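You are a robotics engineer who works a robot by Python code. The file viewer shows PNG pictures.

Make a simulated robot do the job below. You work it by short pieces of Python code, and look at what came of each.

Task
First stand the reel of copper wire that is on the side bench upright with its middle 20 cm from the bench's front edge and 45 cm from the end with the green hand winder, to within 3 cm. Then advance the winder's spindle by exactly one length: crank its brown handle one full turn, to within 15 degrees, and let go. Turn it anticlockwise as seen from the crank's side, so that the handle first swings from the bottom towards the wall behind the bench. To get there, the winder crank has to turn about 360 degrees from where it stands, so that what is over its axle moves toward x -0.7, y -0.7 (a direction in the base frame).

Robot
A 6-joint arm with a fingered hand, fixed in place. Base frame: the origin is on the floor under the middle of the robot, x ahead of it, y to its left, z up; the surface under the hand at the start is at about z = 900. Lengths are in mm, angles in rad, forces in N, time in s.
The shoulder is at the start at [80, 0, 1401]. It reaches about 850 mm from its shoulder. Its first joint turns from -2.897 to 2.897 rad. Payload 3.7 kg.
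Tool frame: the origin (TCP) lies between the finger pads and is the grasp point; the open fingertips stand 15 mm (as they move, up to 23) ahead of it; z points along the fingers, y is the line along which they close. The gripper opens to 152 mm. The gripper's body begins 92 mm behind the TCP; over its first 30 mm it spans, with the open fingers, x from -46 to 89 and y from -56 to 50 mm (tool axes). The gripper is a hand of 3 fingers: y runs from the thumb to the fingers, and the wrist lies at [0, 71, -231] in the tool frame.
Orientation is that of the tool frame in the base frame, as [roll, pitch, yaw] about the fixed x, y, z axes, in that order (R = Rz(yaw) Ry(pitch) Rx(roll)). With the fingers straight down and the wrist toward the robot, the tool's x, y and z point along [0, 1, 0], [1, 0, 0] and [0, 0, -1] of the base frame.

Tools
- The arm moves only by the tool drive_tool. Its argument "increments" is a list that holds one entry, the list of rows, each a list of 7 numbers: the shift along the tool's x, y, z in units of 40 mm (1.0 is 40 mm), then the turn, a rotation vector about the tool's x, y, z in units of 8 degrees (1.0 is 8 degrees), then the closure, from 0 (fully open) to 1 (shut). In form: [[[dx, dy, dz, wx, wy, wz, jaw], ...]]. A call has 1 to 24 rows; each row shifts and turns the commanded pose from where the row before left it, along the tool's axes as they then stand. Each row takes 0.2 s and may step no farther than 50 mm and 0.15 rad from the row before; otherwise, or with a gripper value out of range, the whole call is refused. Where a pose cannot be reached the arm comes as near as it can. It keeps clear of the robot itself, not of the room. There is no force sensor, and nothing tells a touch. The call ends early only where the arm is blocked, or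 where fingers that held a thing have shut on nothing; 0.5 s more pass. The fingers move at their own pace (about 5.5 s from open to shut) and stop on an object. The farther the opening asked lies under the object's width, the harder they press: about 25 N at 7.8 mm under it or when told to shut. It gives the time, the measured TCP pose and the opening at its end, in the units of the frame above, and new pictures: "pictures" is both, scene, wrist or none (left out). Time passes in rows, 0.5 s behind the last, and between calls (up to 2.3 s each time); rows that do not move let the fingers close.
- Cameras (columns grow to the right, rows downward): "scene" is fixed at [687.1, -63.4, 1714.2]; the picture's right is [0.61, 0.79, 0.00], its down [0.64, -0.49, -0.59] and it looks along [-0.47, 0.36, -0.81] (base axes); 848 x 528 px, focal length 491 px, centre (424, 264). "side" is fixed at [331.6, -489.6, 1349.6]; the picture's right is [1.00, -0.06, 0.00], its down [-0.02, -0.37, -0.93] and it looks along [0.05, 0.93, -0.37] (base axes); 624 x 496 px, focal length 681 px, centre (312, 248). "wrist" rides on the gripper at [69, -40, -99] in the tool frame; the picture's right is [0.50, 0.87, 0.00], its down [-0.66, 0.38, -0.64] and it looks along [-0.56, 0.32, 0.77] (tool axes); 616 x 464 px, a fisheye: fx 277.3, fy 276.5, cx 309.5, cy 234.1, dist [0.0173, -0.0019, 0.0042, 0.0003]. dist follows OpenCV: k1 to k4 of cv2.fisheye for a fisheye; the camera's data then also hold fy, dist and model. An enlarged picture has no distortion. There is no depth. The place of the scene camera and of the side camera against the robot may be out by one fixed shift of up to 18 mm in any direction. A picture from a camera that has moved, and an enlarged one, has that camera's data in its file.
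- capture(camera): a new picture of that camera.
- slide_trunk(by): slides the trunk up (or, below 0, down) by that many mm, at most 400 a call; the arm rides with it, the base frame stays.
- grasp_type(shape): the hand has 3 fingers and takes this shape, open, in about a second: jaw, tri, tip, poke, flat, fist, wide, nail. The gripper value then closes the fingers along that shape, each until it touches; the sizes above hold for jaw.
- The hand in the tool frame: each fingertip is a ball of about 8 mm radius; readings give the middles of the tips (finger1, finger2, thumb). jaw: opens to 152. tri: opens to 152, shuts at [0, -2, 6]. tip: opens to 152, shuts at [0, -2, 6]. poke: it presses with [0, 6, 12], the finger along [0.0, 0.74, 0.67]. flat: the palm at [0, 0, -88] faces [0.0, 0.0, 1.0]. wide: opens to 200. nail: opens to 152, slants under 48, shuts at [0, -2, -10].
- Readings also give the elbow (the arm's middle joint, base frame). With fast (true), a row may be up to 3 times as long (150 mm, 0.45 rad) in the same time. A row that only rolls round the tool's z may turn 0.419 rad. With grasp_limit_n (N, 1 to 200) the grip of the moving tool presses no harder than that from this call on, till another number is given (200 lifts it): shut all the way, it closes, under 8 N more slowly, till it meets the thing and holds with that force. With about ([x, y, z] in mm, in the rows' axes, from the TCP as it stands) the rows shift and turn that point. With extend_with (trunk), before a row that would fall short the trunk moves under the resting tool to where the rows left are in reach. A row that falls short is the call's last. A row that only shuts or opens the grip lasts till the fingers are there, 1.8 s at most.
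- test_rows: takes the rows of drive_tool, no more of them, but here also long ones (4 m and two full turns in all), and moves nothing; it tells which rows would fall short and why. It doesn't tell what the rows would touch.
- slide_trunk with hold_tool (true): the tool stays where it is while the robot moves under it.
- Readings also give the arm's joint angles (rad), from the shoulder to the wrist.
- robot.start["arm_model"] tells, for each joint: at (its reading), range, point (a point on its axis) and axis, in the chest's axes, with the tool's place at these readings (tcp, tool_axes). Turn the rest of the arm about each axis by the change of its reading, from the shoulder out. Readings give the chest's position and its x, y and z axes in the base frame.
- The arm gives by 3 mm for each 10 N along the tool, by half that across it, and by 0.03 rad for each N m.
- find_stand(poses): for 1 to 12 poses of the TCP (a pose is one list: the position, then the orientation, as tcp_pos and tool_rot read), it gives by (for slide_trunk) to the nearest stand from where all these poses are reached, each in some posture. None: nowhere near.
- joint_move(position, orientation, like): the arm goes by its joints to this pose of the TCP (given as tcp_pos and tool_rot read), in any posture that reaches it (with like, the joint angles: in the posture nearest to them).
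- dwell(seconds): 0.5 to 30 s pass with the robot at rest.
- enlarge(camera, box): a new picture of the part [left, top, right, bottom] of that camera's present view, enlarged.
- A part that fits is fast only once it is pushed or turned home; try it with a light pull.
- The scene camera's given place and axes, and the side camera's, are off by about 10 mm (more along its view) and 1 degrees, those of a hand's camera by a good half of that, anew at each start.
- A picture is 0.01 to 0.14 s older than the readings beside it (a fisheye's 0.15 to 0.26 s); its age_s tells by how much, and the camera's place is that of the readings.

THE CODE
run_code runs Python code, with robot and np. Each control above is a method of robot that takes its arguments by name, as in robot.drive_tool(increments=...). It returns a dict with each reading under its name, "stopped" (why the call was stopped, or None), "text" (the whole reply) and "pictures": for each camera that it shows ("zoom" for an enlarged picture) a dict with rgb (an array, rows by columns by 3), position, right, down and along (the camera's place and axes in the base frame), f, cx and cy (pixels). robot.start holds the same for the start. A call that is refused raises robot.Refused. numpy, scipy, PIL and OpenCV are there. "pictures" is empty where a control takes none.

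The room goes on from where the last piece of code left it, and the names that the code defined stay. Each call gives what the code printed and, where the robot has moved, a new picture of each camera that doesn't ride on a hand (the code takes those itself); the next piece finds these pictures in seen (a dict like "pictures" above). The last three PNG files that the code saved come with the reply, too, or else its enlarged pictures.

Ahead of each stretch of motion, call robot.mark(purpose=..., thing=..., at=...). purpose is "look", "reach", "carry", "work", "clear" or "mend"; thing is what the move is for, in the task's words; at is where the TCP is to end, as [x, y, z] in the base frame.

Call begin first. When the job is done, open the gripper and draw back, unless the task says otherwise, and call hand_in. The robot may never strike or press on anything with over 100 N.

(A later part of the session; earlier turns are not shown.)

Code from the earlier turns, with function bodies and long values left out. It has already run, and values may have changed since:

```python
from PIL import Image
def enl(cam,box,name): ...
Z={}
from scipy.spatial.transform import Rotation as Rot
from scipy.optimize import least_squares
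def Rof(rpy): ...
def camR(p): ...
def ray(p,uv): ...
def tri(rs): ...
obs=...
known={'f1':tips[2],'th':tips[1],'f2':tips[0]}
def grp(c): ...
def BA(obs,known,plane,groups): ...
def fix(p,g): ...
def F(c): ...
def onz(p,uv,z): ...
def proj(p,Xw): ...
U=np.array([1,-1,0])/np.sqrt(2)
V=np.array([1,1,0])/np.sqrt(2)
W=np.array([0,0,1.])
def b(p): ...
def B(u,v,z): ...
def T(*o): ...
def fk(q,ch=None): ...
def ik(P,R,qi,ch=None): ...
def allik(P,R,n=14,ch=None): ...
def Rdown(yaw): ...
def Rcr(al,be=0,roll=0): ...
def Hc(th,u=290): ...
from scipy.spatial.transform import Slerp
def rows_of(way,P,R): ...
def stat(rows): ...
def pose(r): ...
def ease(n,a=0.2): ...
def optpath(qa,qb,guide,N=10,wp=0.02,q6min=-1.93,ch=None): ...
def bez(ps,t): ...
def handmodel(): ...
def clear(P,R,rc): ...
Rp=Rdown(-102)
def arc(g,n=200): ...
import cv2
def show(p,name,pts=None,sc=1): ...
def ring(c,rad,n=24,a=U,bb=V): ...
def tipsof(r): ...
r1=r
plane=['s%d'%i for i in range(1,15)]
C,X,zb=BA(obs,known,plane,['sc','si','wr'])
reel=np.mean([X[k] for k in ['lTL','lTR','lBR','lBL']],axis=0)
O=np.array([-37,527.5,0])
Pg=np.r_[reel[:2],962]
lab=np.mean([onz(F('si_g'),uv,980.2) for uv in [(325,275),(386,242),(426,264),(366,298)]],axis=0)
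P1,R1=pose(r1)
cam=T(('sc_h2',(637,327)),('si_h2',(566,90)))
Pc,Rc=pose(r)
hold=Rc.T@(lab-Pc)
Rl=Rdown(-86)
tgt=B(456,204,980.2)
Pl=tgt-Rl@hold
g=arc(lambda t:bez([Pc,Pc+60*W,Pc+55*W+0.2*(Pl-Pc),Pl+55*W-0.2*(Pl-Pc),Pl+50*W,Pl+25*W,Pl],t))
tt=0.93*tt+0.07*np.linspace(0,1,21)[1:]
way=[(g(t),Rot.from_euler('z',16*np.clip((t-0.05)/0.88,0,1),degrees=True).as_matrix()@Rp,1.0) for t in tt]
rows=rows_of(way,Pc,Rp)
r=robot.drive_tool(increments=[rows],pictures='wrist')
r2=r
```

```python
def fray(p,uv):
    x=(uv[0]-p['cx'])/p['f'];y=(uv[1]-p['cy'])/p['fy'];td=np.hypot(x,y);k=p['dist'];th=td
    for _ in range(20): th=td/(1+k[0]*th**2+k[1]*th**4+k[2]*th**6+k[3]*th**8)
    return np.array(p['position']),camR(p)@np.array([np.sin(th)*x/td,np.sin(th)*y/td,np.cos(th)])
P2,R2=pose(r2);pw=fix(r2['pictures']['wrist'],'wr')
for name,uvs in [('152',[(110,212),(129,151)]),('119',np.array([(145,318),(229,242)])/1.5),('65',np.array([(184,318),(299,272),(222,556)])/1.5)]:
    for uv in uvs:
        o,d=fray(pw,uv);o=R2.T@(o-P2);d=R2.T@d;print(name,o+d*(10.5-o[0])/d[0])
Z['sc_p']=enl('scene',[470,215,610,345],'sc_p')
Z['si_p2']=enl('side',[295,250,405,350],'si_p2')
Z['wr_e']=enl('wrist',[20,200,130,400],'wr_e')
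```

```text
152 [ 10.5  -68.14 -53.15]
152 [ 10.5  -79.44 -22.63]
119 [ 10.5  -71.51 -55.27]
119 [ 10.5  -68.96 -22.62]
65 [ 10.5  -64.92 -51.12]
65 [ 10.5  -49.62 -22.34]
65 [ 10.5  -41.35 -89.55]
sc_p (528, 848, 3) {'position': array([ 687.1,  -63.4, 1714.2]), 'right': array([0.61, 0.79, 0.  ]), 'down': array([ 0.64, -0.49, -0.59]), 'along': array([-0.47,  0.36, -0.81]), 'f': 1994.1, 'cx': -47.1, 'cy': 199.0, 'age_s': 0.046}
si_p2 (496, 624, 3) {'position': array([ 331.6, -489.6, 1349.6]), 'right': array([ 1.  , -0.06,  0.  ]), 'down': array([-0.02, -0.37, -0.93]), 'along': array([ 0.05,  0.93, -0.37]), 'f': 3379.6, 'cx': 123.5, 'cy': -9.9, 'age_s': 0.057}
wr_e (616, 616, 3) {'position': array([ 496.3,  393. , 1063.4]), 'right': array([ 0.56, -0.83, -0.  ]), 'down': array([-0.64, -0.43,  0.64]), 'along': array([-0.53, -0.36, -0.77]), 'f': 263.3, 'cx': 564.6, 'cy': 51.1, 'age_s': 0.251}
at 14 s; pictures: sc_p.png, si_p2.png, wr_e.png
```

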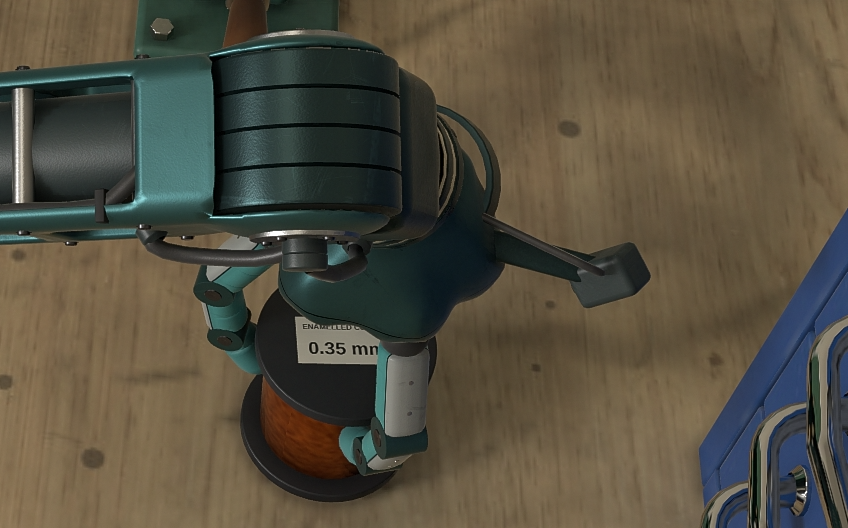

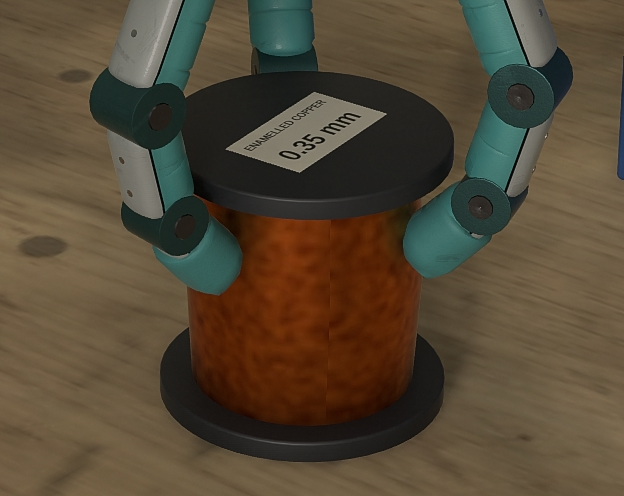

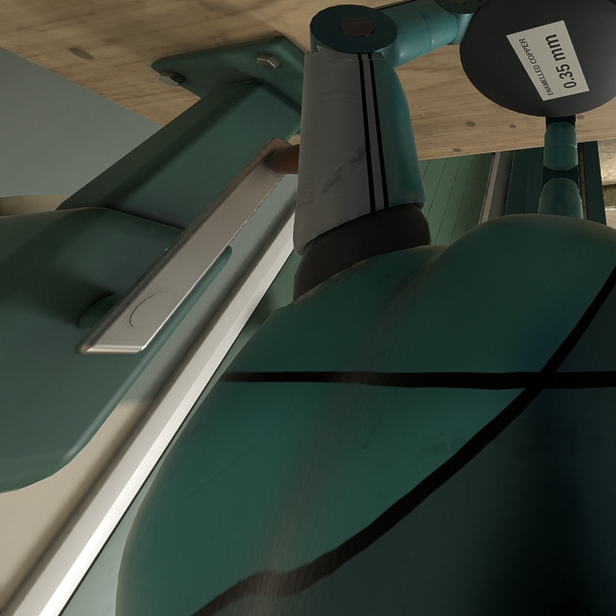

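```python
obs['mTL']=[('sc_p',(296,317)),('si_p2',(226,149)),('wr_e',(543,100))]
obs['mBL']=[('sc_p',(298,362)),('si_p2',(300,173)),('wr_e',(589,89))]
obs['mTR']=[('si_p2',(317,92)),('wr_e',(506,36))]
obs['mBR']=[('si_p2',(386,114)),('wr_e',(563,22))]
obs['axle'].append(('wr_e',(147,310)));obs['b3'].append(('wr_e',(268,61)))
C,X,zb=BA(obs,known,plane,['sc','si','wr'])
for g_ in C: print(g_,C[g_][:3],np.degrees(C[g_][3:]))
print(zb)
for k in ['corner','button','hend','axle','hbase','b1','b2','b3','lTL','lBL','mTL','mBL','mTR','mBR']: print(k,X[k],b(X[k]))
rc=np.mean([X[k] for k in ['mTL','mBL','mTR','mBR']],axis=0);print(b(rc))
print([b(onz(F(c),uv,zb)) for c,uv in [('sc_w',(229,221)),('sc_w',(176,527)),('sc_r',(235,0)),('sc_r',(145,527)),('sc_w',(232,219)),('sc_w',(847,272)),('wr_a',(615,33))]])
# hand outline check
HM=handmodel()
im=np.ascontiguousarray(Z['si_h2']['rgb']).copy();p=F('si_h2')
for c in HM:
    x=P1+R1@c[:3];uv=proj(p,x)[0];cv2.circle(im,(int(uv[0]),int(uv[1])),int(c[3]*p['f']/((x-p['position'])@p['along'])),(255,0,255),1)
Image.fromarray(im).save('m1.png')
im=np.ascontiguousarray(Z['sc_h2']['rgb']).copy();p=F('sc_h2')
for c in HM:
    x=P1+R1@c[:3];uv=proj(p,x)[0];cv2.circle(im,(int(uv[0]),int(uv[1])),int(c[3]*p['f']/((x-p['position'])@p['along'])),(255,0,255),1)
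Image.fromarray(im).save('m2.png')
```

```text
big corner wr_a [-4.    0.04]
 big f1 sc_h [3.08 2.06]
 big f1 si_h [7.43 0.72]
 big th sc_h [ 1.96 -3.62]
 big axle sc_k [-0.14 -3.72]
 big axle wr_e [ 1.88 -4.18]
 big g1 si_h2 [-6.48 -6.33]
 big g1 wr_c [-3.31 -1.04]
 big g2 si_h2 [ 3.09 -1.49]
 big g2 wr_c [-0.28 -3.03]
 big g3 wr_c [ 1.25 -2.83]
sc [  1.39  -1.58 -28.07] [ 0.13 -0.37  0.3 ]
si [ -0.42 -17.8   -0.58] [-0.51 -0.03  0.67]
wr [ 3.7   1.29 -2.37] [-0.55 -0.13  0.02]
899.3770282443637
corner [-36.58 527.61 897.51] [  0.21   0.38 897.51]
button [ 197.12  508.68 1102.08] [ 178.85  152.24 1102.08]
hend [298.73 405.82 976.82] [323.44 151.35 976.82]
axle [ 247.52  457.61 1049.84] [ 250.6   151.77 1049.84]
hbase [246.99 458.35 974.82] [249.71 151.91 974.82]
b1 [133.68 512.57 917.98] [131.25 110.14 917.98]
b2 [199.32 446.34 917.05] [224.49 109.72 917.05]
b3 [257.83 503.94 916.93] [225.14 191.82 916.93]
lTL [532.95  78.02 979.87] [720.85  85.18 979.87]
lBL [546.67  57.92 980.62] [744.76  80.67 980.62]
mTL [405.06 340.87 980.48] [444.55 180.62 980.48]
mBL [423.36 325.66 979.74] [468.24 182.8  979.74]
mTR [433.29 374.24 981.59] [440.92 224.18 981.59]
mBR [450.76 358.84 981.01] [464.16 225.64 981.01]
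[454.47 203.31 980.7 ]
[array([  3.67,  -0.56, 899.38]), array([316.87,  -0.96, 899.38]), array([532.38,  -1.23, 899.38]), array([841.44,  -0.96, 899.38]), array([  1.01,   1.58, 899.38]), array([  3.19, 486.31, 899.38]), array([ -0.5 , 385.19, 899.38])]
at 14 s; pictures: m1.png, m2.png
```

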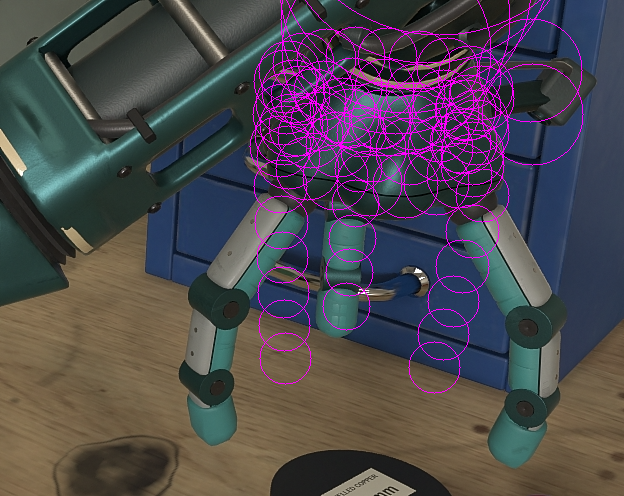

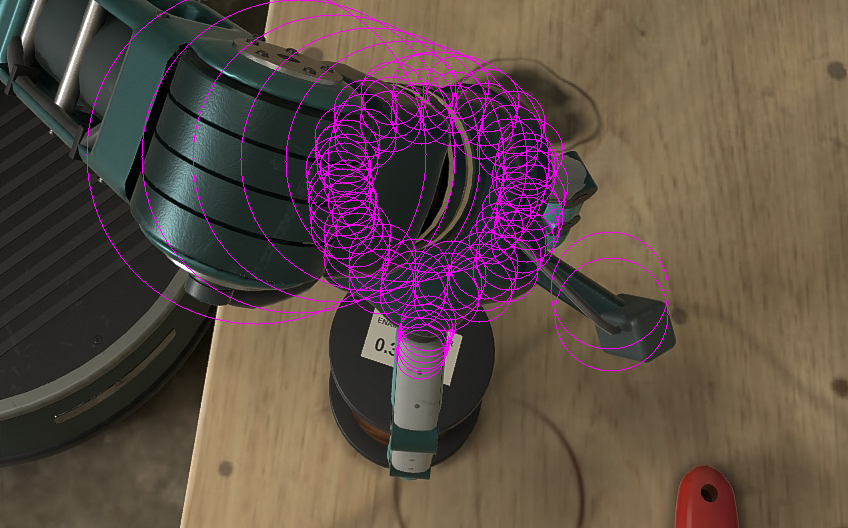

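```python
def Tt(*o):
    x=R2.T@(T(*o)[0]-P2);return x
for nm,ang,os_ in [('f2',150,[((160,116),(214,296)),((184,227),(223,342)),((212,263),(248,357))]),('f1',30,[((520,96),(377,438)),((481,207),(358,458)),((433,246),(356,443))])]:
    e=np.array([np.cos(np.radians(ang)),np.sin(np.radians(ang)),0]);n=np.cross(W,e)
    for a,c in os_:
        x=Tt(('si_p2',a),('sc_p',c));print(nm,x,'rad',round(x@e,1),'lat',round(x@n,1))
pw=fix(r2['pictures']['wrist'],'wr')
for name,uvs in [('152',[(110,212),(129,151)]),('119',np.array([(145,318),(229,242)])/1.5),('65',np.array([(184,318),(299,272),(222,556)])/1.5)]:
    for uv in uvs:
        o,d=fray(pw,uv);o=R2.T@(o-P2);d=R2.T@d;print(name,o+d*(10.5-o[0])/d[0])
print(R2.T@(pw['position']-P2))
```

```text
f2 [-48.75  39.71 -44.13] rad 62.1 lat -10.0
f2 [-42.22  35.96 -10.06] rad 54.5 lat -10.0
f2 [-34.04  25.44   5.87] rad 42.2 lat -5.0
f1 [ 45.71  39.24 -43.15] rad 59.2 lat 11.1
f1 [37.58 34.26 -9.16] rad 49.7 lat 10.9
f1 [27.61 20.36  8.3 ] rad 34.1 lat 3.8
152 [ 10.5  -66.81 -50.7 ]
152 [ 10.5  -78.   -20.51]
119 [ 10.5  -70.16 -52.79]
119 [ 10.5  -67.58 -20.49]
65 [ 10.5  -63.6  -48.68]
65 [ 10.5  -48.37 -20.21]
65 [ 10.5  -40.12 -86.85]
[  70.26  -37.11 -103.18]
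at 14 s; pictures: none, as the robot has not moved
```

```python
AX=np.array([250.6,151.5,1049.5]);RAD=72.5
def Hc(th,u=294):
    t=np.radians(th);return B(u,AX[1]+RAD*np.sin(t),AX[2]-RAD*np.cos(t))
def handmodel(op):
    S=[];rt=op/2+8
    for z,rr in ((-102,33),(-116,32),(-130,29)):
        for a in range(0,360,20): S.append([rr*np.cos(np.radians(a)),rr*np.sin(np.radians(a)),z,13])
    for t in np.linspace(0,1,6): S.append([0,71*t,-146-85*t,40+20*t])
    S.append([72,-40,-108,16]);S.append([80,-43,-120,20])
    rd=np.interp(rt,[19,38,68,84],[37,51,69,79]);rm=np.interp(rt,[19,38,68,84],[55,63,71,68])
    ch=np.array([[38,-118,13],[39,-103,13],[40,-90,12],[rm,-48,12],[rd,-15,10],[rt,5.6,9.5]])
    for a in (30,150,270):
        for c0,c1 in zip(ch[:-1],ch[1:]):
            for t in (0.25,0.5,0.75,1):
                c=c0+(c1-c0)*t;S.append([c[0]*np.cos(np.radians(a)),c[0]*np.sin(np.radians(a)),c[1],c[2]])
    return np.array(S)
def boxd(c,lo,hi): return np.linalg.norm(np.maximum(np.maximum(np.array(lo)-c,c-np.array(hi)),0),axis=1)
def clear(P,R,HM,th=0):
    c=P+HM[:,:3]@R.T;rad=HM[:,3];cb=np.c_[(c-O)@U,(c-O)@V,c[:,2]]
    dr=np.maximum(np.linalg.norm(c[:,:2]-rc[:2],axis=1)-40,0);dz=np.maximum(c[:,2]-980.5,0)
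    h=b(Hc(th));dh=np.hypot(np.maximum(np.hypot(cb[:,1]-h[1],cb[:,2]-h[2])-11.5,0),np.maximum(cb[:,0]-322,0))
    return np.array([(np.hypot(dr,dz)-rad).min(),(c[:,2]-rad).min()-900,(cb[:,0]-rad).min()-251,(dh-rad).min(),(boxd(cb,[435,338,900],[720,700,1320])-rad).min()])
H23=handmodel(25)
print('reel,bench,crank plane,handle,cabinet')
for roll in [-135,-150,-165,180,165]:
    best=[]
    for al in range(16,42,2):
        for be in range(0,28,3):
            R=Rcr(al,be,roll);c=np.min([clear(Hc(th)-5.6*R[:,2],R,H23,th) for th in range(-10,90,10)],axis=0)
            if c[0]>18 and c[1]>25: best.append((np.degrees(np.arccos(-R[:,2]@U)),al,be,*c))
    best.sort();print(roll,np.array(best[:3]))
```

```text
reel,bench,crank plane,handle,cabinet
-135 [[33.11 32.    9.   19.67 46.7  27.63 -3.83 28.78]
 [33.95 32.   12.   20.87 46.7  26.63 -3.94 35.3 ]
 [34.   34.    0.   18.85 48.01 25.39 -3.75 15.86]]
-150 [[32.5  32.    6.   18.69 49.93 25.22 -3.35 23.42]
 [32.89 28.   18.   19.33 47.53 27.17 -3.76 43.74]
 [32.96 26.   21.   18.77 45.19 26.15 -3.66 51.27]]
-165 [[30.54 30.    6.   18.87 53.97 24.21 -2.73 30.55]
 [31.2  30.    9.   19.91 53.97 24.55 -2.8  32.59]
 [31.48 28.   15.   18.66 52.88 25.89 -3.29 39.5 ]]
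180 [[31.2  30.    9.   18.64 58.62 23.38 -3.17 45.29]
 [31.26 26.   18.   19.42 56.9  24.95 -2.97 53.18]
 [31.47 24.   21.   19.24 48.37 25.72 -3.25 58.29]]
165 [[32.1  30.   12.   18.84 53.97 22.71 -3.57 64.02]
 [32.5  32.    6.   18.89 55.07 22.51 -3.69 61.6 ]
 [32.89 28.   18.   21.07 52.88 23.02 -3.38 68.51]]
at 14 s; pictures: none, as the robot has not moved
```

```python
Rk=Rcr(28,15,-168);zk=Rk[:,2]
Pk=Hc(0)-5.6*zk;Ppre=Pk-48*zk
Pc=pose(r)[0];Rc=Rdown(-86)
Pup=Pc+np.array([0,0,52.])
sl=Slerp([0,1],Rot.from_matrix([Rc,Rk]))
g=arc(lambda t:bez([Pup,Pup+25*W-25*U,Ppre-45*zk+25*W,Ppre],t))
way2=[];q=np.array(r['joint angles'])
for t in ease(13,0.3):
    op=106-26*t;way2.append((g(t),sl(t).as_matrix(),1-op/152))
    q,e=ik(way2[-1][0],way2[-1][1],q);J=fk(q)[2]
    print(b(way2[-1][0]),clear(*way2[-1][:2],handmodel(op)),q,round(e,4))
for d in (40,30,20,10,0): print(d,clear(Pk-d*zk,Rk,handmodel(80 if d>10 else 66)))
for th in range(0,361,30):
    P=Hc(th)-5.6*zk;q,e=ik(P,Rk,q);J=fk(q)[2];print(th,clear(P,Rk,H23,th),q,round(e,4),'elb',b(J[3]),'wr',b(J[5]))
stat(rows_of(way2,Pup,Rc))
```

```text
[ 456.02  204.62 1016.2 ] [ 26.07 100.4  141.43 114.61  25.42] [-0.66  0.56  0.    1.58  0.58 -1.68  2.37] 0.0
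[ 451.16  203.38 1020.27] [ 26.16 102.42 138.41 111.42  28.5 ] [-0.65  0.55  0.    1.6   0.63 -1.68  2.37] 0.0
[ 442.85  199.16 1025.64] [ 24.59 104.53 133.47 105.17  35.73] [-0.63  0.53  0.    1.64  0.71 -1.67  2.38] 0.0
[ 431.28  190.95 1030.78] [ 24.97 105.47 125.39  96.62  47.95] [-0.59  0.49  0.    1.69  0.83 -1.65  2.38] 0.0
[ 418.5   180.52 1034.04] [ 24.11 104.61 114.06  87.53  62.54] [-0.56  0.44  0.    1.73  0.96 -1.61  2.36] 0.0
[ 405.63  169.75 1035.12] [ 21.69 102.19 103.32  78.92  77.08] [-0.53  0.38  0.    1.75  1.09 -1.57  2.33] 0.0
[ 392.5   159.29 1034.05] [17.76 98.26 92.93 70.76 90.85] [-0.5   0.32  0.    1.75  1.22 -1.52  2.27] 0.0
[ 379.02  149.88 1030.55] [ 13.66  92.58  82.71  62.89 103.09] [-0.49  0.27  0.    1.72  1.35 -1.48  2.19] 0.0
[ 365.33  142.54 1024.18] [ 15.86  84.71  72.72  54.95 112.71] [-0.48  0.23  0.    1.66  1.48 -1.45  2.08] 0.0
[ 353.36  138.84 1015.83] [ 12.48  75.58  64.39  47.19 117.97] [-0.48  0.21  0.    1.57  1.6  -1.44  1.96] 0.0
[ 345.45  138.34 1008.54] [  5.72  68.05  59.21  35.99 119.29] [-0.48  0.21  0.    1.48  1.69 -1.45  1.85] 0.0
[ 341.09  138.92 1003.79] [  2.39  63.29  56.54  30.08 119.09] [-0.49  0.21  0.    1.41  1.75 -1.46  1.79] 0.0
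[ 339.71  139.25 1002.16] [  2.06  61.68  55.73  28.3  118.86] [-0.49  0.22  0.    1.38  1.77 -1.46  1.77] 0.0
40 [  5.51  57.92  48.91  22.71 117.03]
30 [ 10.78  53.23  40.38  17.31 114.75]
20 [ 16.09  48.53  31.85  14.84 112.59]
10 [ 21.74  47.97  26.05   9.81 110.96]
0 [ 26.46  43.28  17.52  14.55 109.92]
0 [ 26.46  54.16  25.51  -3.2  109.92] [-0.6   0.23  0.    1.28  1.78 -1.37  1.65] 0.0 elb [ 476.47 -179.78 1078.14] wr [ 522.99   74.96 1026.82]
30 [21.33 63.87 25.51 -3.2  74.45] [-0.62  0.35  0.    1.14  1.79 -1.36  1.63] 0.0 elb [ 480.74 -143.11 1093.36] wr [ 522.99  111.21 1036.53]
60 [37.74 90.41 25.51 -3.2  49.  ] [-0.63  0.42  0.    1.12  1.78 -1.34  1.68] 0.0 elb [ 482.88 -119.65 1105.84] wr [ 522.99  137.75 1063.07]
90 [ 68.43 126.66  25.51  -3.2   39.92] [-0.63  0.45  0.    1.22  1.75 -1.31  1.8 ] 0.0 elb [ 483.26 -113.33 1109.6 ] wr [ 522.98  147.46 1099.32]
120 [ 99.31 162.91  25.51  -3.2   49.  ] [-0.63  0.42  0.    1.4   1.71 -1.29  1.96] 0.0 elb [ 482.62 -121.34 1104.85] wr [ 522.98  137.74 1135.57]
150 [120.87 189.45  25.51  -3.2   74.45] [-0.62  0.36  0.    1.61  1.67 -1.28  2.11] 0.0 elb [ 481.16 -140.57 1094.61] wr [ 522.98  111.2  1162.11]
180 [131.46 199.16  25.51  -3.2  109.92] [-0.6   0.26  0.    1.79  1.65 -1.29  2.21] 0.0 elb [ 478.38 -169.28 1082.04] wr [ 522.98   74.95 1171.82]
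210 [129.82 189.45  25.51  -3.2  145.72] [-0.59  0.16  0.    1.9   1.66 -1.31  2.21] 0.0 elb [ 473.76 -204.04 1070.72] wr [ 522.98   38.69 1162.11]
240 [118.26 162.91  25.51  -3.2  172.04] [-0.57  0.06  0.    1.92  1.68 -1.33  2.14] 0.0 elb [ 468.26 -235.93 1063.8 ] wr [ 522.98   12.16 1135.57]
270 [ 99.83 126.66  25.51  -3.2  181.69] [-0.56  0.01  0.    1.84  1.72 -1.35  2.  ] 0.0 elb [ 464.93 -252.29 1061.48] wr [ 522.98    2.45 1099.32]
300 [ 77.89  90.41  25.51  -3.2  172.04] [-0.57  0.03  0.    1.68  1.74 -1.37  1.86] 0.0 elb [ 466.12 -245.63 1062.32] wr [ 522.98   12.17 1063.07]
330 [ 53.82  63.87  25.51  -3.2  145.72] [-0.59  0.11  0.    1.47  1.77 -1.37  1.74] 0.0 elb [ 470.88 -218.27 1067.21] wr [ 522.99   38.71 1036.53]
360 [ 26.46  54.16  25.51  -3.2  109.92] [-0.6   0.23  0.    1.28  1.78 -1.37  1.65] 0.0 elb [ 476.47 -179.78 1078.14] wr [ 522.99   74.96 1026.82]
13 max step 16.820088253544114 max turn 0.12157721086243674
at 14 s; pictures: none, as the robot has not moved
```

```python
from scipy.optimize import minimize
HMs={}
def HMo(op):
    k=int(round(op/2)*2)
    if k not in HMs: HMs[k]=handmodel(k)
    return HMs[k]
def mk(x):
    g=arc(lambda t:bez([Pup,Pup+18*W-25*U,Pk+x[0]*U+x[1]*V+x[2]*W,Pk],t),40)
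    def f(t):
        fr=np.clip(t+x[3]*t*(1-t),0,1)
        return g(t),sl(fr).as_matrix(),106-34*t
    return f
def cost(x):
    f=mk(x);cs_=[]
    for t in np.linspace(0,1,21):
        P,R,op=f(t);cs_.append(clear(P,R,HMo(op))[[0,2,3]])
    return np.log(np.exp(-np.array(cs_)/3).sum())*3
so=minimize(cost,[60,-5,20,0.1],method='Nelder-Mead',options=dict(maxfev=250,initial_simplex=np.array([60,-5,20,0.1])+np.vstack([np.zeros(4),np.diag([20,10,15,0.3])])))
print(so.x);fpath=mk(so.x);q=np.array(r['joint angles'])
for t in np.linspace(0,1,21):
    P,R,op=fpath(t);q,e=ik(P,R,q);print(round(t,2),b(P),round(op),clear(P,R,HMo(op)),q,round(e,3))
```

```text
[10052.04  1552.15  4366.28  -170.83]
0.0 [ 457.57  204.71 1014.7 ] 106 [ 24.89  99.6  142.39 115.41  24.71] [-0.66  0.57  0.    1.58  0.57 -1.68  2.36] 0.0
0.05 [ 895.36  272.04 1215.05] 104 [425.7  299.95 580.39 583.89 113.12] [-0.02  1.53  0.    0.24  0.7  -1.59  1.59] 0.279
0.1 [1336.13  338.91 1410.48] 103 [ 909.45  495.38 1021.35 1069.08  567.84] [ 0.22  1.66  0.    0.24  0.69 -1.29  1.25] 1.366
0.15 [1778.82  405.86 1605.74] 101 [1397.31  690.64 1464.25 1557.29 1043.5 ] [ 0.33  1.7   0.    0.24  0.72 -0.99  1.01] 2.654
0.2 [2221.77  472.69 1800.6 ] 99 [1885.23  885.5  1907.2  2045.37 1523.92] [ 0.39  1.73  0.    0.24  0.76 -0.83  0.86] 4.074
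0.25 [2664.62  539.34 1995.1 ] 98 [2373.7  1080.   2350.25 2533.93 2006.51] [ 0.44  1.75  0.    0.24  0.79 -0.74  0.76] 5.568
0.3 [3107.23  605.79 2189.29] 96 [2861.93 1274.19 2793.06 3022.2  2489.46] [ 0.47  1.77  0.    0.24  0.82 -0.68  0.69] 7.103
0.35 [3550.51  672.11 2383.63] 94 [3350.87 1468.53 3236.54 3511.18 2973.45] [ 0.49  1.78  0.    0.24  0.84 -0.64  0.64] 8.665
0.4 [3993.48  738.07 2577.79] 92 [3839.46 1662.69 3679.72 3999.8  3458.05] [ 0.51  1.79  0.    0.24  0.86 -0.62  0.6 ] 10.242
0.45 [4437.02  803.46 2772.26] 91 [4328.63 1857.16 4123.46 4488.98 3944.28] [ 0.52  1.8   0.    0.24  0.87 -0.6   0.57] 11.832
0.5 [4731.13  841.36 2903.19] 89 [4653.23 1988.09 4417.76 4813.53 4267.82] [ 0.53  1.8   0.    0.24  0.88 -0.59  0.55] 12.889
0.55 [4289.63  770.35 2712.26] 87 [4167.11 1797.16 3976.26 4327.31 3784.88] [ 0.52  1.8   0.    0.24  0.87 -0.6   0.57] 11.298
0.6 [3848.02  700.86 2520.77] 86 [3681.49 1605.67 3534.85 3841.58 3303.32] [ 0.51  1.79  0.    0.24  0.85 -0.63  0.61] 9.717
0.65 [3406.02  631.77 2328.97] 84 [3195.49 1413.87 3093.06 3355.44 2822.49] [ 0.49  1.78  0.    0.24  0.83 -0.66  0.65] 8.145
0.7 [2963.25  562.81 2136.78] 82 [2708.71 1221.68 2650.49 2868.47 2341.17] [ 0.47  1.77  0.    0.24  0.81 -0.7   0.71] 6.589
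0.75 [2521.38  494.16 1944.92] 80 [2222.99 1029.82 2208.82 2382.5  1861.13] [ 0.43  1.75  0.    0.24  0.78 -0.77  0.78] 5.065
0.8 [2078.22  425.43 1752.49] 79 [1736.04  837.39 1765.86 1895.15 1379.68] [ 0.39  1.73  0.    0.24  0.74 -0.88  0.9 ] 3.586
0.85 [1630.53  356.09 1558.06] 77 [1243.89  642.96 1318.17 1402.27  894.1 ] [ 0.32  1.71  0.    0.24  0.7  -1.09  1.08] 2.181
0.9 [1191.04  288.09 1367.18] 75 [762.34 452.08 878.88 919.1  420.54] [ 0.19  1.67  0.    0.24  0.69 -1.46  1.36] 0.95
0.95 [ 750.85  220.05 1175.99] 74 [286.04 260.89 438.89 435.58  38.74] [-0.14  1.56  0.    0.03  0.7  -1.58  1.66] 0.063
1.0 [298.78 150.22 979.63] 72 [ 26.45  41.5   16.35  16.89 109.92] [-0.59  0.76  0.    0.03  1.86 -1.68  1.01] 0.199
at 14 s; pictures: none, as the robot has not moved
```

```python
import itertools
res_=sorted((cost(x),x) for x in itertools.product([35,50,65],[-12,0],[15,30,45],[-0.2,0.1,0.4]))
print(res_[:4]);fpath=mk(res_[0][1]);q=np.array(r['joint angles'])
for t in np.linspace(0,1,21):
    P,R,op=fpath(t);q,e=ik(P,R,q);print(round(t,2),b(P),round(op),clear(P,R,HMo(op)),q,round(e,3))
```

```text
[(np.float64(-2.9748111169375355), (35, -12, 45, -0.2)), (np.float64(-2.8769369951119876), (35, 0, 45, -0.2)), (np.float64(-1.8934449134692977), (50, -12, 45, -0.2)), (np.float64(-1.581714841220414), (50, 0, 45, -0.2))]
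0.0 [ 457.57  204.71 1014.7 ] 106 [ 24.89  99.6  142.39 115.41  24.71] [-0.66  0.57  0.    1.58  0.57 -1.68  2.36] 0.0
0.05 [ 449.57  203.32 1018.76] 104 [ 24.74 101.68 136.21 109.53  27.87] [-0.66  0.56  0.    1.6   0.61 -1.68  2.37] 0.0
0.1 [ 441.19  200.48 1021.14] 103 [ 22.05 102.14 129.82 102.3   32.52] [-0.65  0.54  0.    1.63  0.65 -1.67  2.38] 0.0
0.15 [ 432.85  197.05 1022.55] 101 [ 21.18 101.68 123.64  95.02  37.75] [-0.65  0.52  0.    1.65  0.7  -1.66  2.39] 0.0
0.2 [ 424.53  193.32 1023.33] 99 [ 20.02 100.52 117.46  87.68  43.28] [-0.64  0.5   0.    1.67  0.75 -1.64  2.39] 0.0
0.25 [ 416.25  189.43 1023.61] 98 [ 18.54  99.04 110.96  80.46  48.96] [-0.64  0.47  0.    1.7   0.8  -1.62  2.39] 0.0
0.3 [ 407.99  185.47 1023.49] 96 [ 16.73  97.23 103.7   73.32  54.7 ] [-0.63  0.45  0.    1.71  0.84 -1.6   2.39] 0.0
0.35 [ 399.76  181.5  1023.  ] 94 [14.65 95.15 96.38 66.3  60.44] [-0.62  0.42  0.    1.73  0.89 -1.57  2.38] 0.0
0.4 [ 391.56  177.54 1022.18] 92 [12.33 92.83 89.19 59.42 66.12] [-0.62  0.4   0.    1.74  0.95 -1.55  2.36] 0.0
0.45 [ 383.36  173.64 1021.02] 91 [ 9.79 90.29 82.14 52.75 71.71] [-0.61  0.37  0.    1.74  1.   -1.52  2.34] 0.0
0.5 [ 375.17  169.83 1019.55] 89 [ 7.03 87.53 75.21 46.37 77.16] [-0.6   0.34  0.    1.74  1.06 -1.49  2.32] 0.0
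0.55 [ 366.99  166.14 1017.73] 87 [ 6.96 84.19 67.72 40.79 82.42] [-0.6   0.32  0.    1.74  1.11 -1.46  2.29] 0.0
0.6 [ 358.84  162.62 1015.55] 86 [11.3  80.96 61.08 35.52 87.45] [-0.59  0.29  0.    1.73  1.17 -1.43  2.25] 0.0
0.65 [ 350.7   159.31 1012.98] 84 [14.01 77.48 54.57 31.08 92.21] [-0.59  0.27  0.    1.71  1.24 -1.4   2.2 ] 0.0
0.7 [ 342.6   156.27 1009.98] 82 [16.21 73.72 48.21 27.76 96.7 ] [-0.59  0.25  0.    1.68  1.31 -1.38  2.15] 0.0
0.75 [ 334.58  153.59 1006.5 ] 80 [ 16.48  69.62  42.03  25.85 100.8 ] [-0.59  0.23  0.    1.65  1.38 -1.36  2.09] 0.0
0.8 [ 326.68  151.36 1002.48] 79 [ 14.98  65.13  36.07  25.29 104.39] [-0.59  0.22  0.    1.6   1.45 -1.34  2.02] 0.0
0.85 [318.98 149.73 997.83] 77 [ 15.78  59.65  29.88  17.67 107.32] [-0.59  0.21  0.    1.55  1.53 -1.33  1.94] 0.0
0.9 [311.61 148.86 992.48] 75 [ 20.62  54.15  24.66  11.84 109.38] [-0.59  0.21  0.    1.48  1.61 -1.33  1.85] 0.0
0.95 [304.78 148.96 986.4 ] 74 [ 24.99  48.09  20.07  11.94 110.33] [-0.6   0.21  0.    1.39  1.7  -1.34  1.76] 0.0
1.0 [298.78 150.22 979.63] 72 [ 26.45  41.5   16.35  16.89 109.92] [-0.6   0.23  0.    1.28  1.78 -1.37  1.65] 0.0
at 14 s; pictures: none, as the robot has not moved
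```

```python
Pup=Pc+58*W
jo=1-106/152
way=[(Pc,Rc,jo)]+[(Pc+t*58*W,Rc,jo) for t in ease(4,0.3)]
robot.mark(purpose='clear',thing='reel of copper wire',at=[float(x) for x in Pup])
r=robot.drive_tool(increments=[rows_of(way,Pc,Rc)],pictures='wrist');print(r['text'],Pup)
r3=r
show(fix(r['pictures']['wrist'],'wr'),'w1',ring(rc,39.5)+[X['hend'],X['axle']],1.5)
Pup_m,Rup_m=pose(r)
g=arc(lambda t:bez([Pup,Pup+32*W-28*U,Pk+42*U-10*V+50*W,Pk],t))
def fpath(t): return g(t),sl(np.clip(t-0.1*t*(1-t),0,1)).as_matrix(),106-32*t
q=np.array(r['joint angles'])
for t in np.linspace(0,1,21):
    P,R,op=fpath(t);q,e=ik(P,R,q);print(round(t,2),b(P),round(op),clear(P,R,HMo(op)),round(e,3))
```

```text
time_s: 17.7
tcp_pos: [430.1, 349.7, 1019.9]
tool_rot: [-3.141, -0.001, 0.065]
width: 104.2
shape: jaw
fingertips: [[53.0, 30.0, 5.9], [-51.9, 29.5, 6.1], [-0.5, -61.9, 6.2]]
joint angles: [-0.663, 0.572, 0.0, 1.59, 0.567, -1.696, 2.377]
elbow: [249.6, 131.5, 1130.8]
joints allow a turn about the tool's z of: [0.698, -0.698]
trunk travel left (down, up): [-762.0, 78.0]
chest position: [0.3, 0.3, 1402.3]
chest axes: [[1.0, 0.0, -0.0001], [0.0, 1.0, -0.0001], [0.0001, 0.0001, 1.0]] [ 431.3  348.7 1020.7]
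0.0 [ 457.57  204.71 1020.7 ] 106 [ 30.02 105.6  142.39 116.89  24.71] 0.0
0.05 [ 450.49  203.73 1026.85] 104 [ 32.3  109.55 137.33 112.32  27.68] 0.0
0.1 [ 442.38  201.24 1031.04] 103 [ 31.62 111.62 131.41 106.13  32.13] 0.0
0.15 [ 433.91  197.9  1033.61] 101 [ 31.56 112.06 125.11  99.28  37.43] 0.0
0.2 [ 425.34  194.1  1034.98] 100 [ 30.97 111.47 119.05  92.27  43.15] 0.0
0.25 [ 416.79  190.05 1035.42] 98 [ 29.57 110.07 111.7   85.13  49.08] 0.0
0.3 [ 408.28  185.9  1035.13] 96 [ 27.54 108.04 104.04  77.97  55.08] 0.0
0.35 [ 399.82  181.73 1034.22] 95 [ 25.01 105.51  96.55  70.83  61.04] 0.0
0.4 [ 391.42  177.6  1032.77] 93 [ 21.78 102.28  88.51  63.91  66.91] 0.0
0.45 [ 383.07  173.55 1030.82] 92 [18.45 98.95 81.39 57.08 72.63] 0.0
0.5 [ 374.79  169.63 1028.43] 90 [14.8  95.3  74.45 50.49 78.15] 0.0
0.55 [ 366.56  165.88 1025.59] 88 [13.6  91.34 67.68 44.26 83.41] 0.0
0.6 [ 358.4   162.35 1022.32] 87 [16.67 87.1  61.07 38.55 88.37] 0.0
0.65 [ 350.31  159.09 1018.61] 85 [17.79 82.13 54.01 34.15 92.98] 0.0
0.7 [ 342.31  156.15 1014.47] 84 [18.72 77.29 47.78 30.29 97.23] 0.0
0.75 [ 334.43  153.62 1009.86] 82 [ 18.15  72.14  41.76  27.75 101.05] 0.0
0.8 [ 326.71  151.55 1004.78] 80 [ 15.63  66.67  35.97  26.28 104.36] 0.0
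0.85 [319.19 150.07 999.22] 79 [ 15.77  60.87  30.45  17.61 107.03] 0.0
0.9 [311.95 149.27 993.15] 77 [ 20.01  54.17  24.8   13.02 108.95] 0.0
0.95 [305.11 149.28 986.61] 76 [ 24.39  47.68  20.1   13.08 109.96] 0.0
1.0 [298.78 150.22 979.63] 74 [ 26.39  40.91  15.96  17.67 109.92] 0.0
at 18 s; pictures: scene, side, w1.png
```

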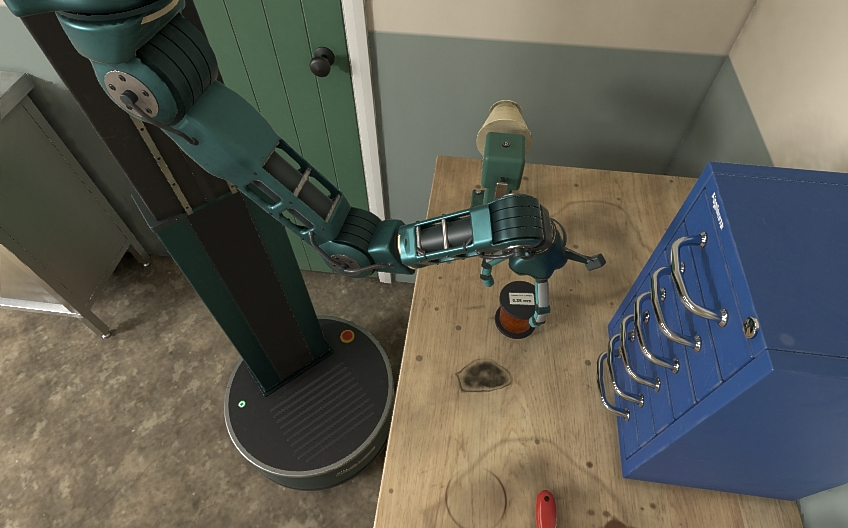

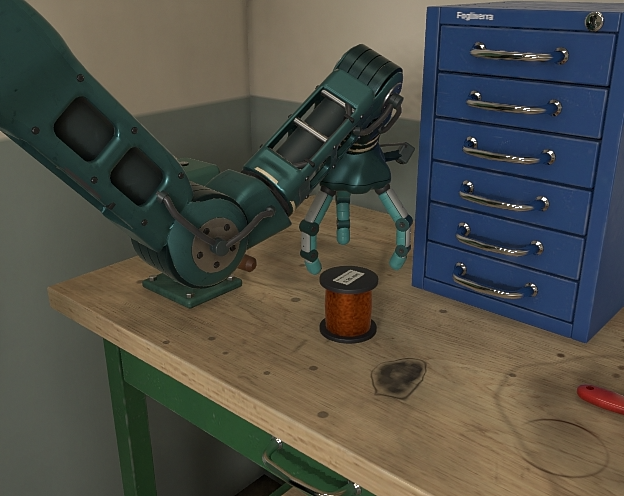

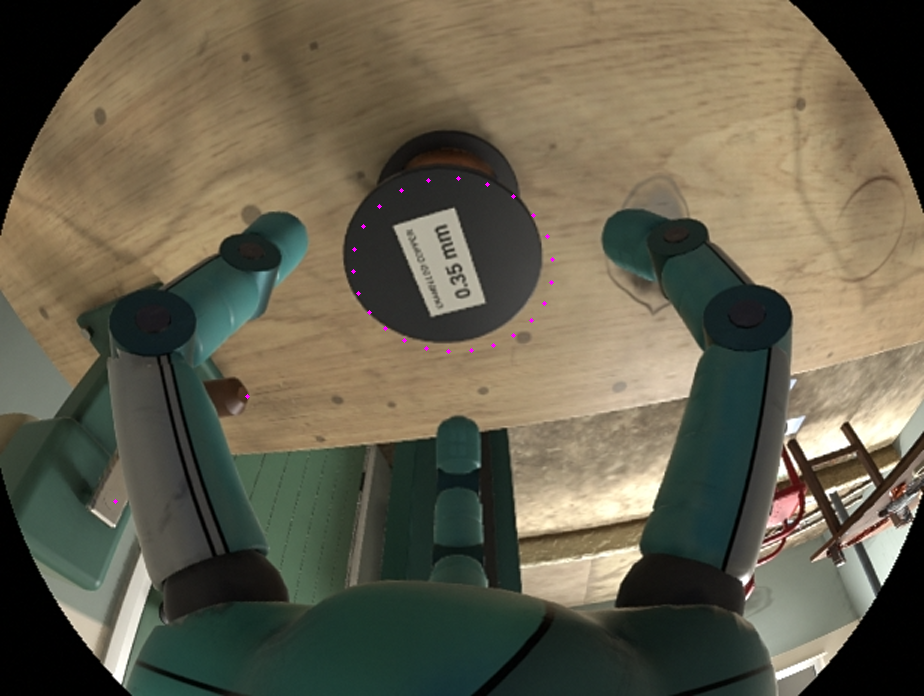

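```python
Z['sc_q']=enl('scene',[470,255,570,345],'sc_q')
Z['si_q']=enl('side',[295,225,425,350],'si_q')
Z['wr_f']=enl('wrist',[120,60,450,330],'wr_f')
for c in ['sc_q','si_q','wr_f']:
    show(F(c),c,ring(rc,39.5)+[X[k] for k in ['mTL','mBL','mTR','mBR','hend']+plane]+tipsof(r3))
```

```text
sc_q (528, 848, 3) {'position': array([ 687.1,  -63.4, 1714.2]), 'right': array([0.61, 0.79, 0.  ]), 'down': array([ 0.64, -0.49, -0.59]), 'along': array([-0.47,  0.36, -0.81]), 'f': 2880.3, 'cx': -139.2, 'cy': 52.8, 'age_s': 0.083}
si_q (496, 624, 3) {'position': array([ 331.6, -489.6, 1349.6]), 'right': array([ 1.  , -0.06,  0.  ]), 'down': array([-0.02, -0.37, -0.93]), 'along': array([ 0.05,  0.93, -0.37]), 'f': 2703.7, 'cx': 121.5, 'cy': 91.3, 'age_s': 0.094}
wr_f (616, 616, 3) {'position': array([ 496.7,  394. , 1119.7]), 'right': array([ 0.56, -0.83, -0.  ]), 'down': array([-0.64, -0.43,  0.64]), 'along': array([-0.54, -0.36, -0.77]), 'f': 385.1, 'cx': 367.7, 'cy': 394.7, 'age_s': 0.221}
at 18 s; pictures: sc_q.png, si_q.png, wr_f.png
```

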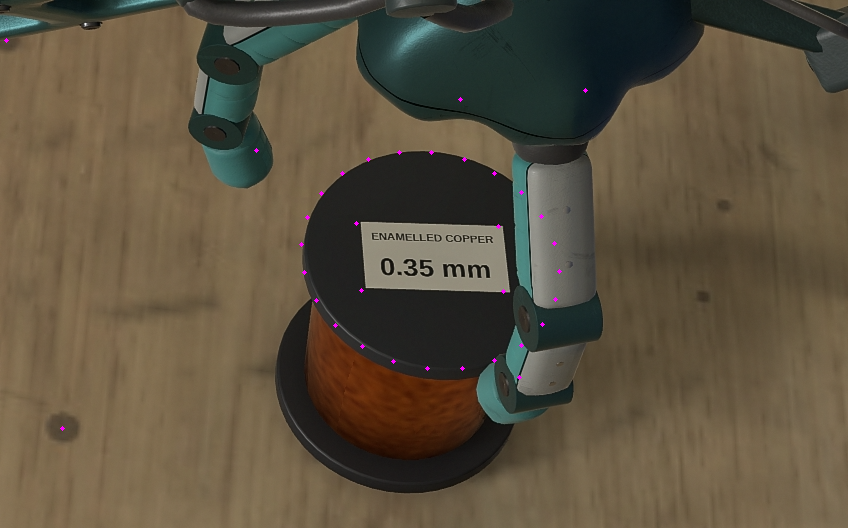

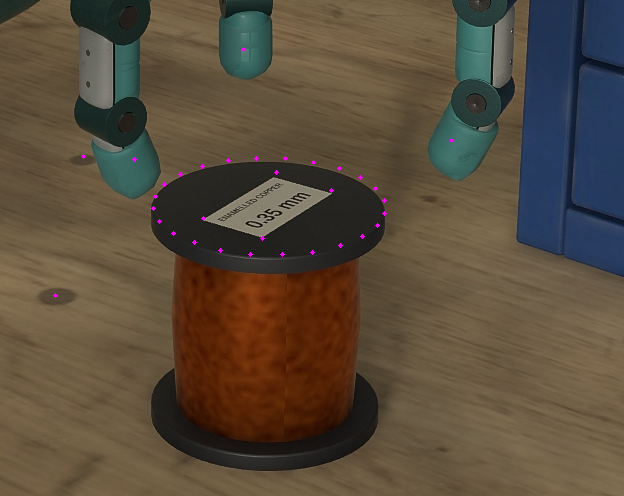

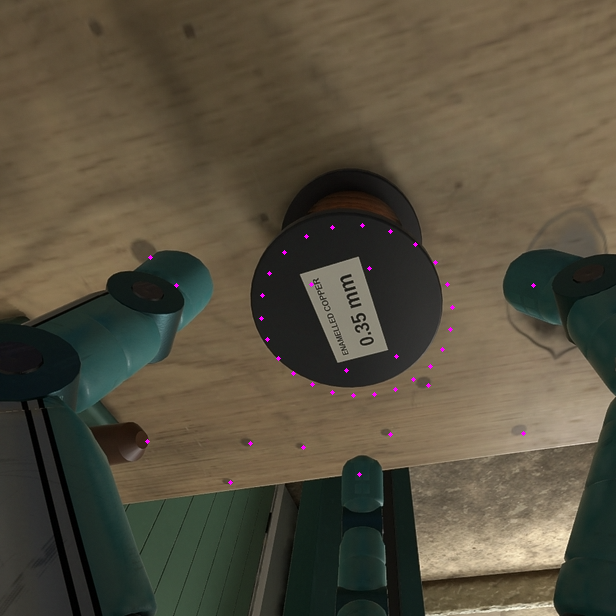

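```python
rc=np.mean([T(('sc_q',a),('si_q',c))[0] for a,c in [((361,222),(203,221)),((503,226),(276,177)),((510,292),(331,194)),((366,288),(262,240))]],axis=0);print(b(rc))
Pc,Rc=pose(r)
way=[]
for t in ease(11,0.3):
    P,R,op=fpath(0.78*t);way.append((P,R,1-op/152))
rows=rows_of(way,Pup,Rdown(-86));stat(rows)
robot.mark(purpose='reach',thing="winder's brown crank handle",at=[float(x) for x in Pk])
r=robot.drive_tool(increments=[rows],pictures='wrist');print(r['text']);print(way[-1][0],Rot.from_matrix(way[-1][1]).as_euler('xyz'))
r4=r;cmd=way[-1]
Z['wr_g']=enl('wrist',[130,60,490,400],'wr_g')
Z['sc_g']=enl('scene',[450,160,610,350],'sc_g')
Z['si_g']=enl('side',[170,170,410,350],'si_g')
for c in ['wr_g','sc_g','si_g']:
    show(F(c),c,[X[k] for k in ['hend','hbase','axle','b2','b3']+plane]+tipsof(r4))
```

```text
[452.63 205.36 978.28]
11 max step 19.12249133430011 max turn 0.11376080079353057
time_s: 20.3
tcp_pos: [304.7, 403.0, 1006.9]
tool_rot: [-2.33, 0.179, 0.324]
width: 81.5
shape: jaw
fingertips: [[41.6, 24.2, 6.3], [-42.2, 24.1, 5.9], [-0.2, -48.6, 5.6]]
joint angles: [-0.581, 0.225, 0.0, 1.62, 1.443, -1.351, 2.044]
elbow: [171.4, 59.7, 1075.3]
joints allow a turn about the tool's z of: [0.698, -1.047]
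trunk travel left (down, up): [-762.0, 78.0]
chest position: [0.2, 0.3, 1402.3]
chest axes: [[1.0, 0.0, 0.0], [0.0, 1.0, -0.0001], [0.0, 0.0001, 1.0]]
[ 303.89  402.02 1006.87] [-2.33  0.18  0.32]
wr_g (616, 616, 3) {'position': array([ 398.2,  388.5, 1091.1]), 'right': array([ 0.55, -0.44, -0.71]), 'down': array([-0.36, -0.89,  0.28]), 'along': array([-0.75,  0.1 , -0.65]), 'f': 346.8, 'cx': 306.6, 'cy': 317.2, 'age_s': 0.244}
sc_g (528, 848, 3) {'position': array([ 687.1,  -63.4, 1714.2]), 'right': array([0.61, 0.79, 0.  ]), 'down': array([ 0.64, -0.49, -0.59]), 'along': array([-0.47,  0.36, -0.81]), 'f': 1364.4, 'cx': 129.4, 'cy': 289.0, 'age_s': 0.072}
si_g (496, 624, 3) {'position': array([ 331.6, -489.6, 1349.6]), 'right': array([ 1.  , -0.06,  0.  ]), 'down': array([-0.02, -0.37, -0.93]), 'along': array([ 0.05,  0.93, -0.37]), 'f': 1771.6, 'cx': 369.2, 'cy': 216.8, 'age_s': 0.083}
at 20 s; pictures: scene, side, wr_g.png, sc_g.png, si_g.png
```

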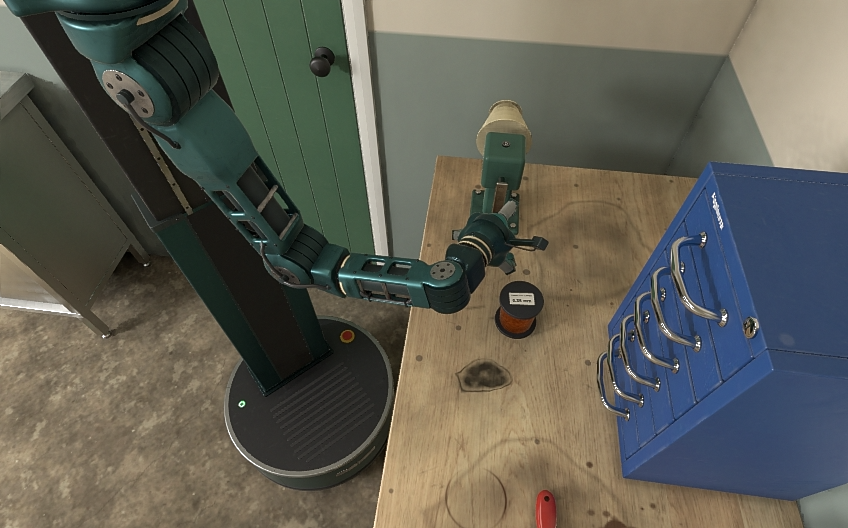

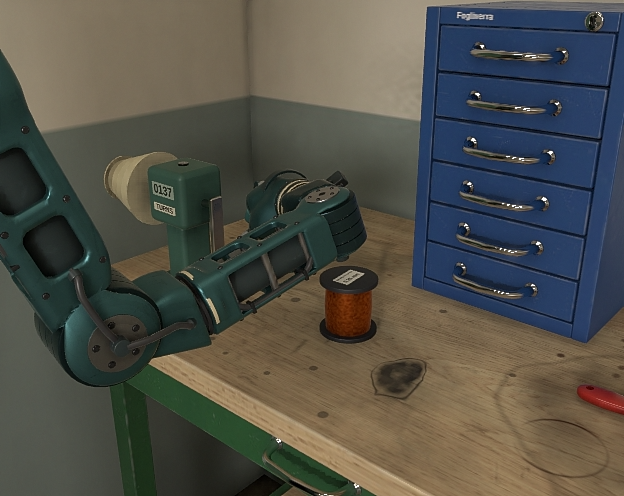

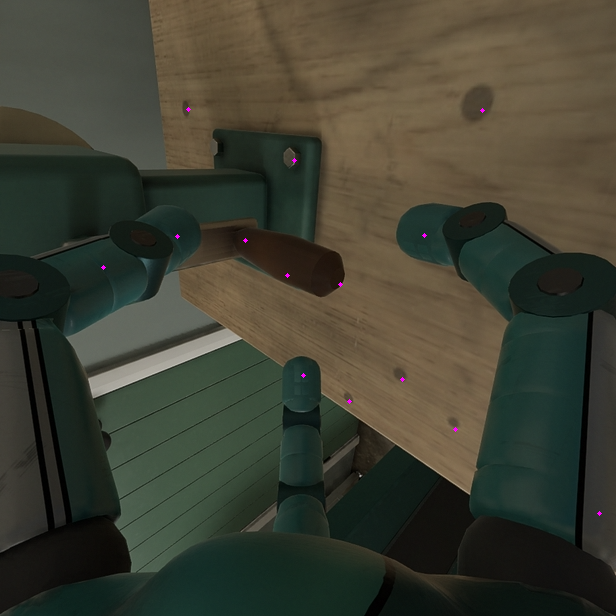

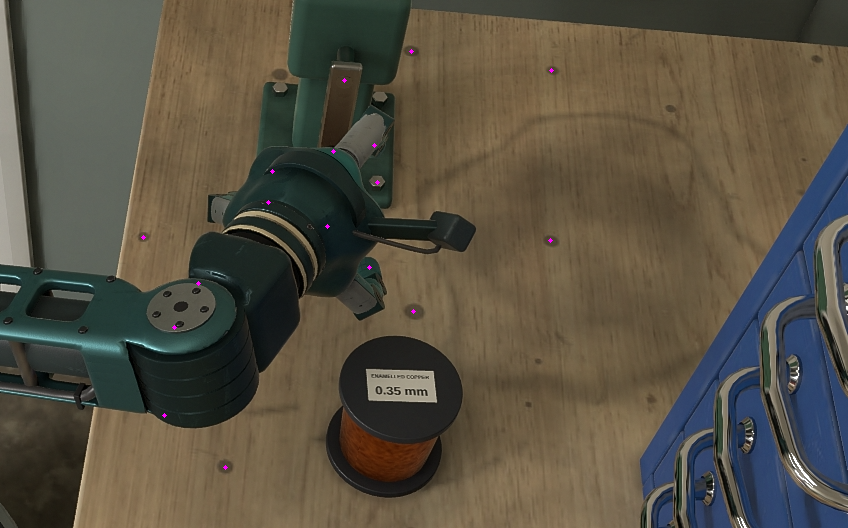

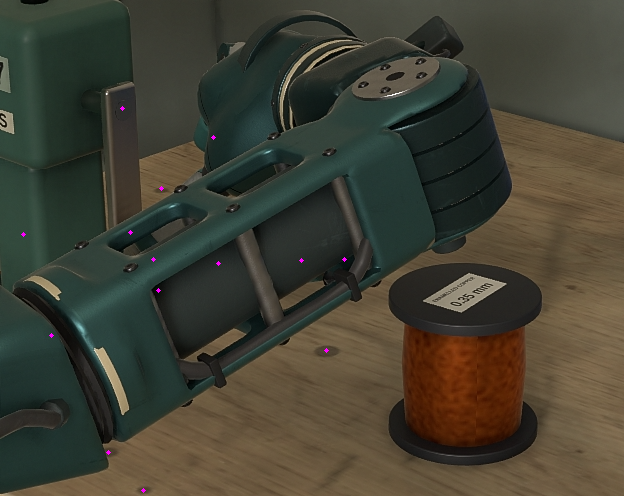

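```python
def handoff(c,pairs):
    p=F(c)
    def f(d):
        q=dict(p);q['position']=p['position']+d
        return np.r_[(proj(q,np.array([X[k] for k in pairs]))-np.array(list(pairs.values()))).ravel(),d/3]
    so=least_squares(f,np.zeros(3));print('true minus read (u,v,z)',so.x@np.array([U,V,W]).T,so.fun);return so.x
dh=handoff('wr_g',dict(s14=(477,103),b3=(290,157),hend=(338,277),s12=(401,374),s7=(348,397),s13=(453,423),s4=(186,108)))
Z['wr_h']=enl('wrist',[230,150,380,260],'wr_h')
p=F('wr_h');p['position']=p['position']+dh
show(p,'wr_h',ring(Hc(0,317),10.5,16,V,W)+ring(Hc(0,294),11.5,16,V,W)+[Hc(0,323.4),Hc(0,251)])
```

```text
true minus read (u,v,z) [ 2.84 -2.25  0.61] [ 1.38  1.31  1.5  -1.06 -0.9  -0.13 -1.78  0.46 -0.67  0.05 -0.67  0.47  1.32 -1.91  0.14 -1.2   0.2 ]
wr_h (616, 616, 3) {'position': array([ 398.2,  388.5, 1091.1]), 'right': array([ 0.55, -0.44, -0.71]), 'down': array([-0.36, -0.89,  0.28]), 'along': array([-0.75,  0.1 , -0.65]), 'f': 1078.1, 'cx': 327.3, 'cy': 429.6, 'age_s': 0.244}
at 20 s; pictures: wr_h.png
```

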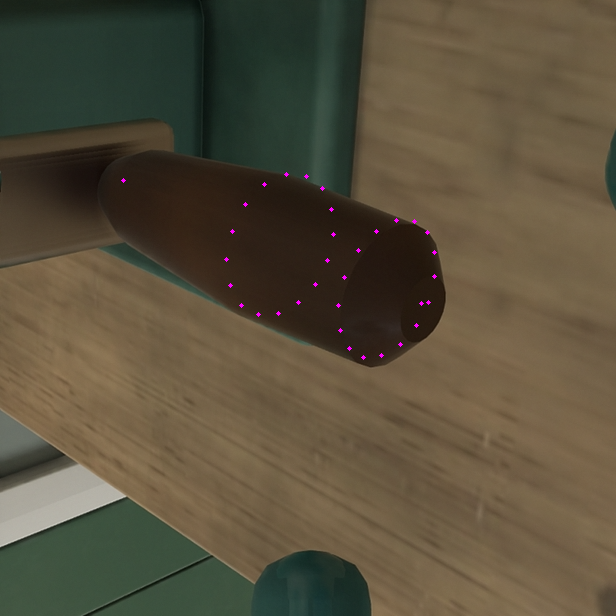

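```python
corr=-2.5*U+1.5*V-0.4*W
Pc,Rc=pose(r);Pc=(Pc+cmd[0])/2;Rc=cmd[1]
way=[]
for t in ease(7,0.3):
    P,R,op=fpath(0.78+0.22*t);way.append((P+corr*t,R,1-(op-14*t**3)/152))
way.append((way[-1][0],way[-1][1],1.0))
rows=rows_of(way,Pc,Rc);stat(rows)
robot.mark(purpose='reach',thing="winder's brown crank handle",at=[float(x) for x in way[-1][0]])
r=robot.drive_tool(increments=[rows],pictures='wrist',grasp_limit_n=12);print(r['text']);print(way[-1][0],Rot.from_matrix(way[-1][1]).as_euler('xyz'))
r5=r;cmd=way[-1]
Z['wr_i']=enl('wrist',[190,170,430,370],'wr_i')
Z['sc_i']=enl('scene',[450,160,610,350],'sc_i')
```

```text
8 max step 8.933523213429355 max turn 0.05395585510866563
time_s: 24.0
tcp_pos: [279.8, 425.0, 979.1]
tool_rot: [-2.072, 0.187, 0.421]
width: 22.5
shape: jaw
fingertips: [[16.7, 10.2, 6.1], [-15.3, 8.8, 6.0], [-0.4, -19.8, 5.7]]
joint angles: [-0.611, 0.229, 0.0, 1.286, 1.784, -1.358, 1.662]
elbow: [172.3, 64.0, 1079.8]
joints allow a turn about the tool's z of: [1.047, -1.047]
trunk travel left (down, up): [-762.0, 78.0]
chest position: [0.2, 0.6, 1402.3]
chest axes: [[1.0, 0.0, -0.0001], [0.0, 1.0, -0.0003], [0.0001, 0.0003, 1.0]]
[279.78 425.28 979.23] [-2.07  0.18  0.42]
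wr_i (616, 616, 3) {'position': array([ 382.9,  396.7, 1048.2]), 'right': array([ 0.49, -0.23, -0.84]), 'down': array([-0.29, -0.95,  0.1 ]), 'along': array([-0.82,  0.2 , -0.53]), 'f': 613.0, 'cx': 306.3, 'cy': 209.8, 'age_s': 0.245}
sc_i (528, 848, 3) {'position': array([ 687.1,  -63.4, 1714.2]), 'right': array([0.61, 0.79, 0.  ]), 'down': array([ 0.64, -0.49, -0.59]), 'along': array([-0.47,  0.36, -0.81]), 'f': 1364.4, 'cx': 129.4, 'cy': 289.0, 'age_s': 0.074}
at 24 s; pictures: scene, side, wr_i.png, sc_i.png
```

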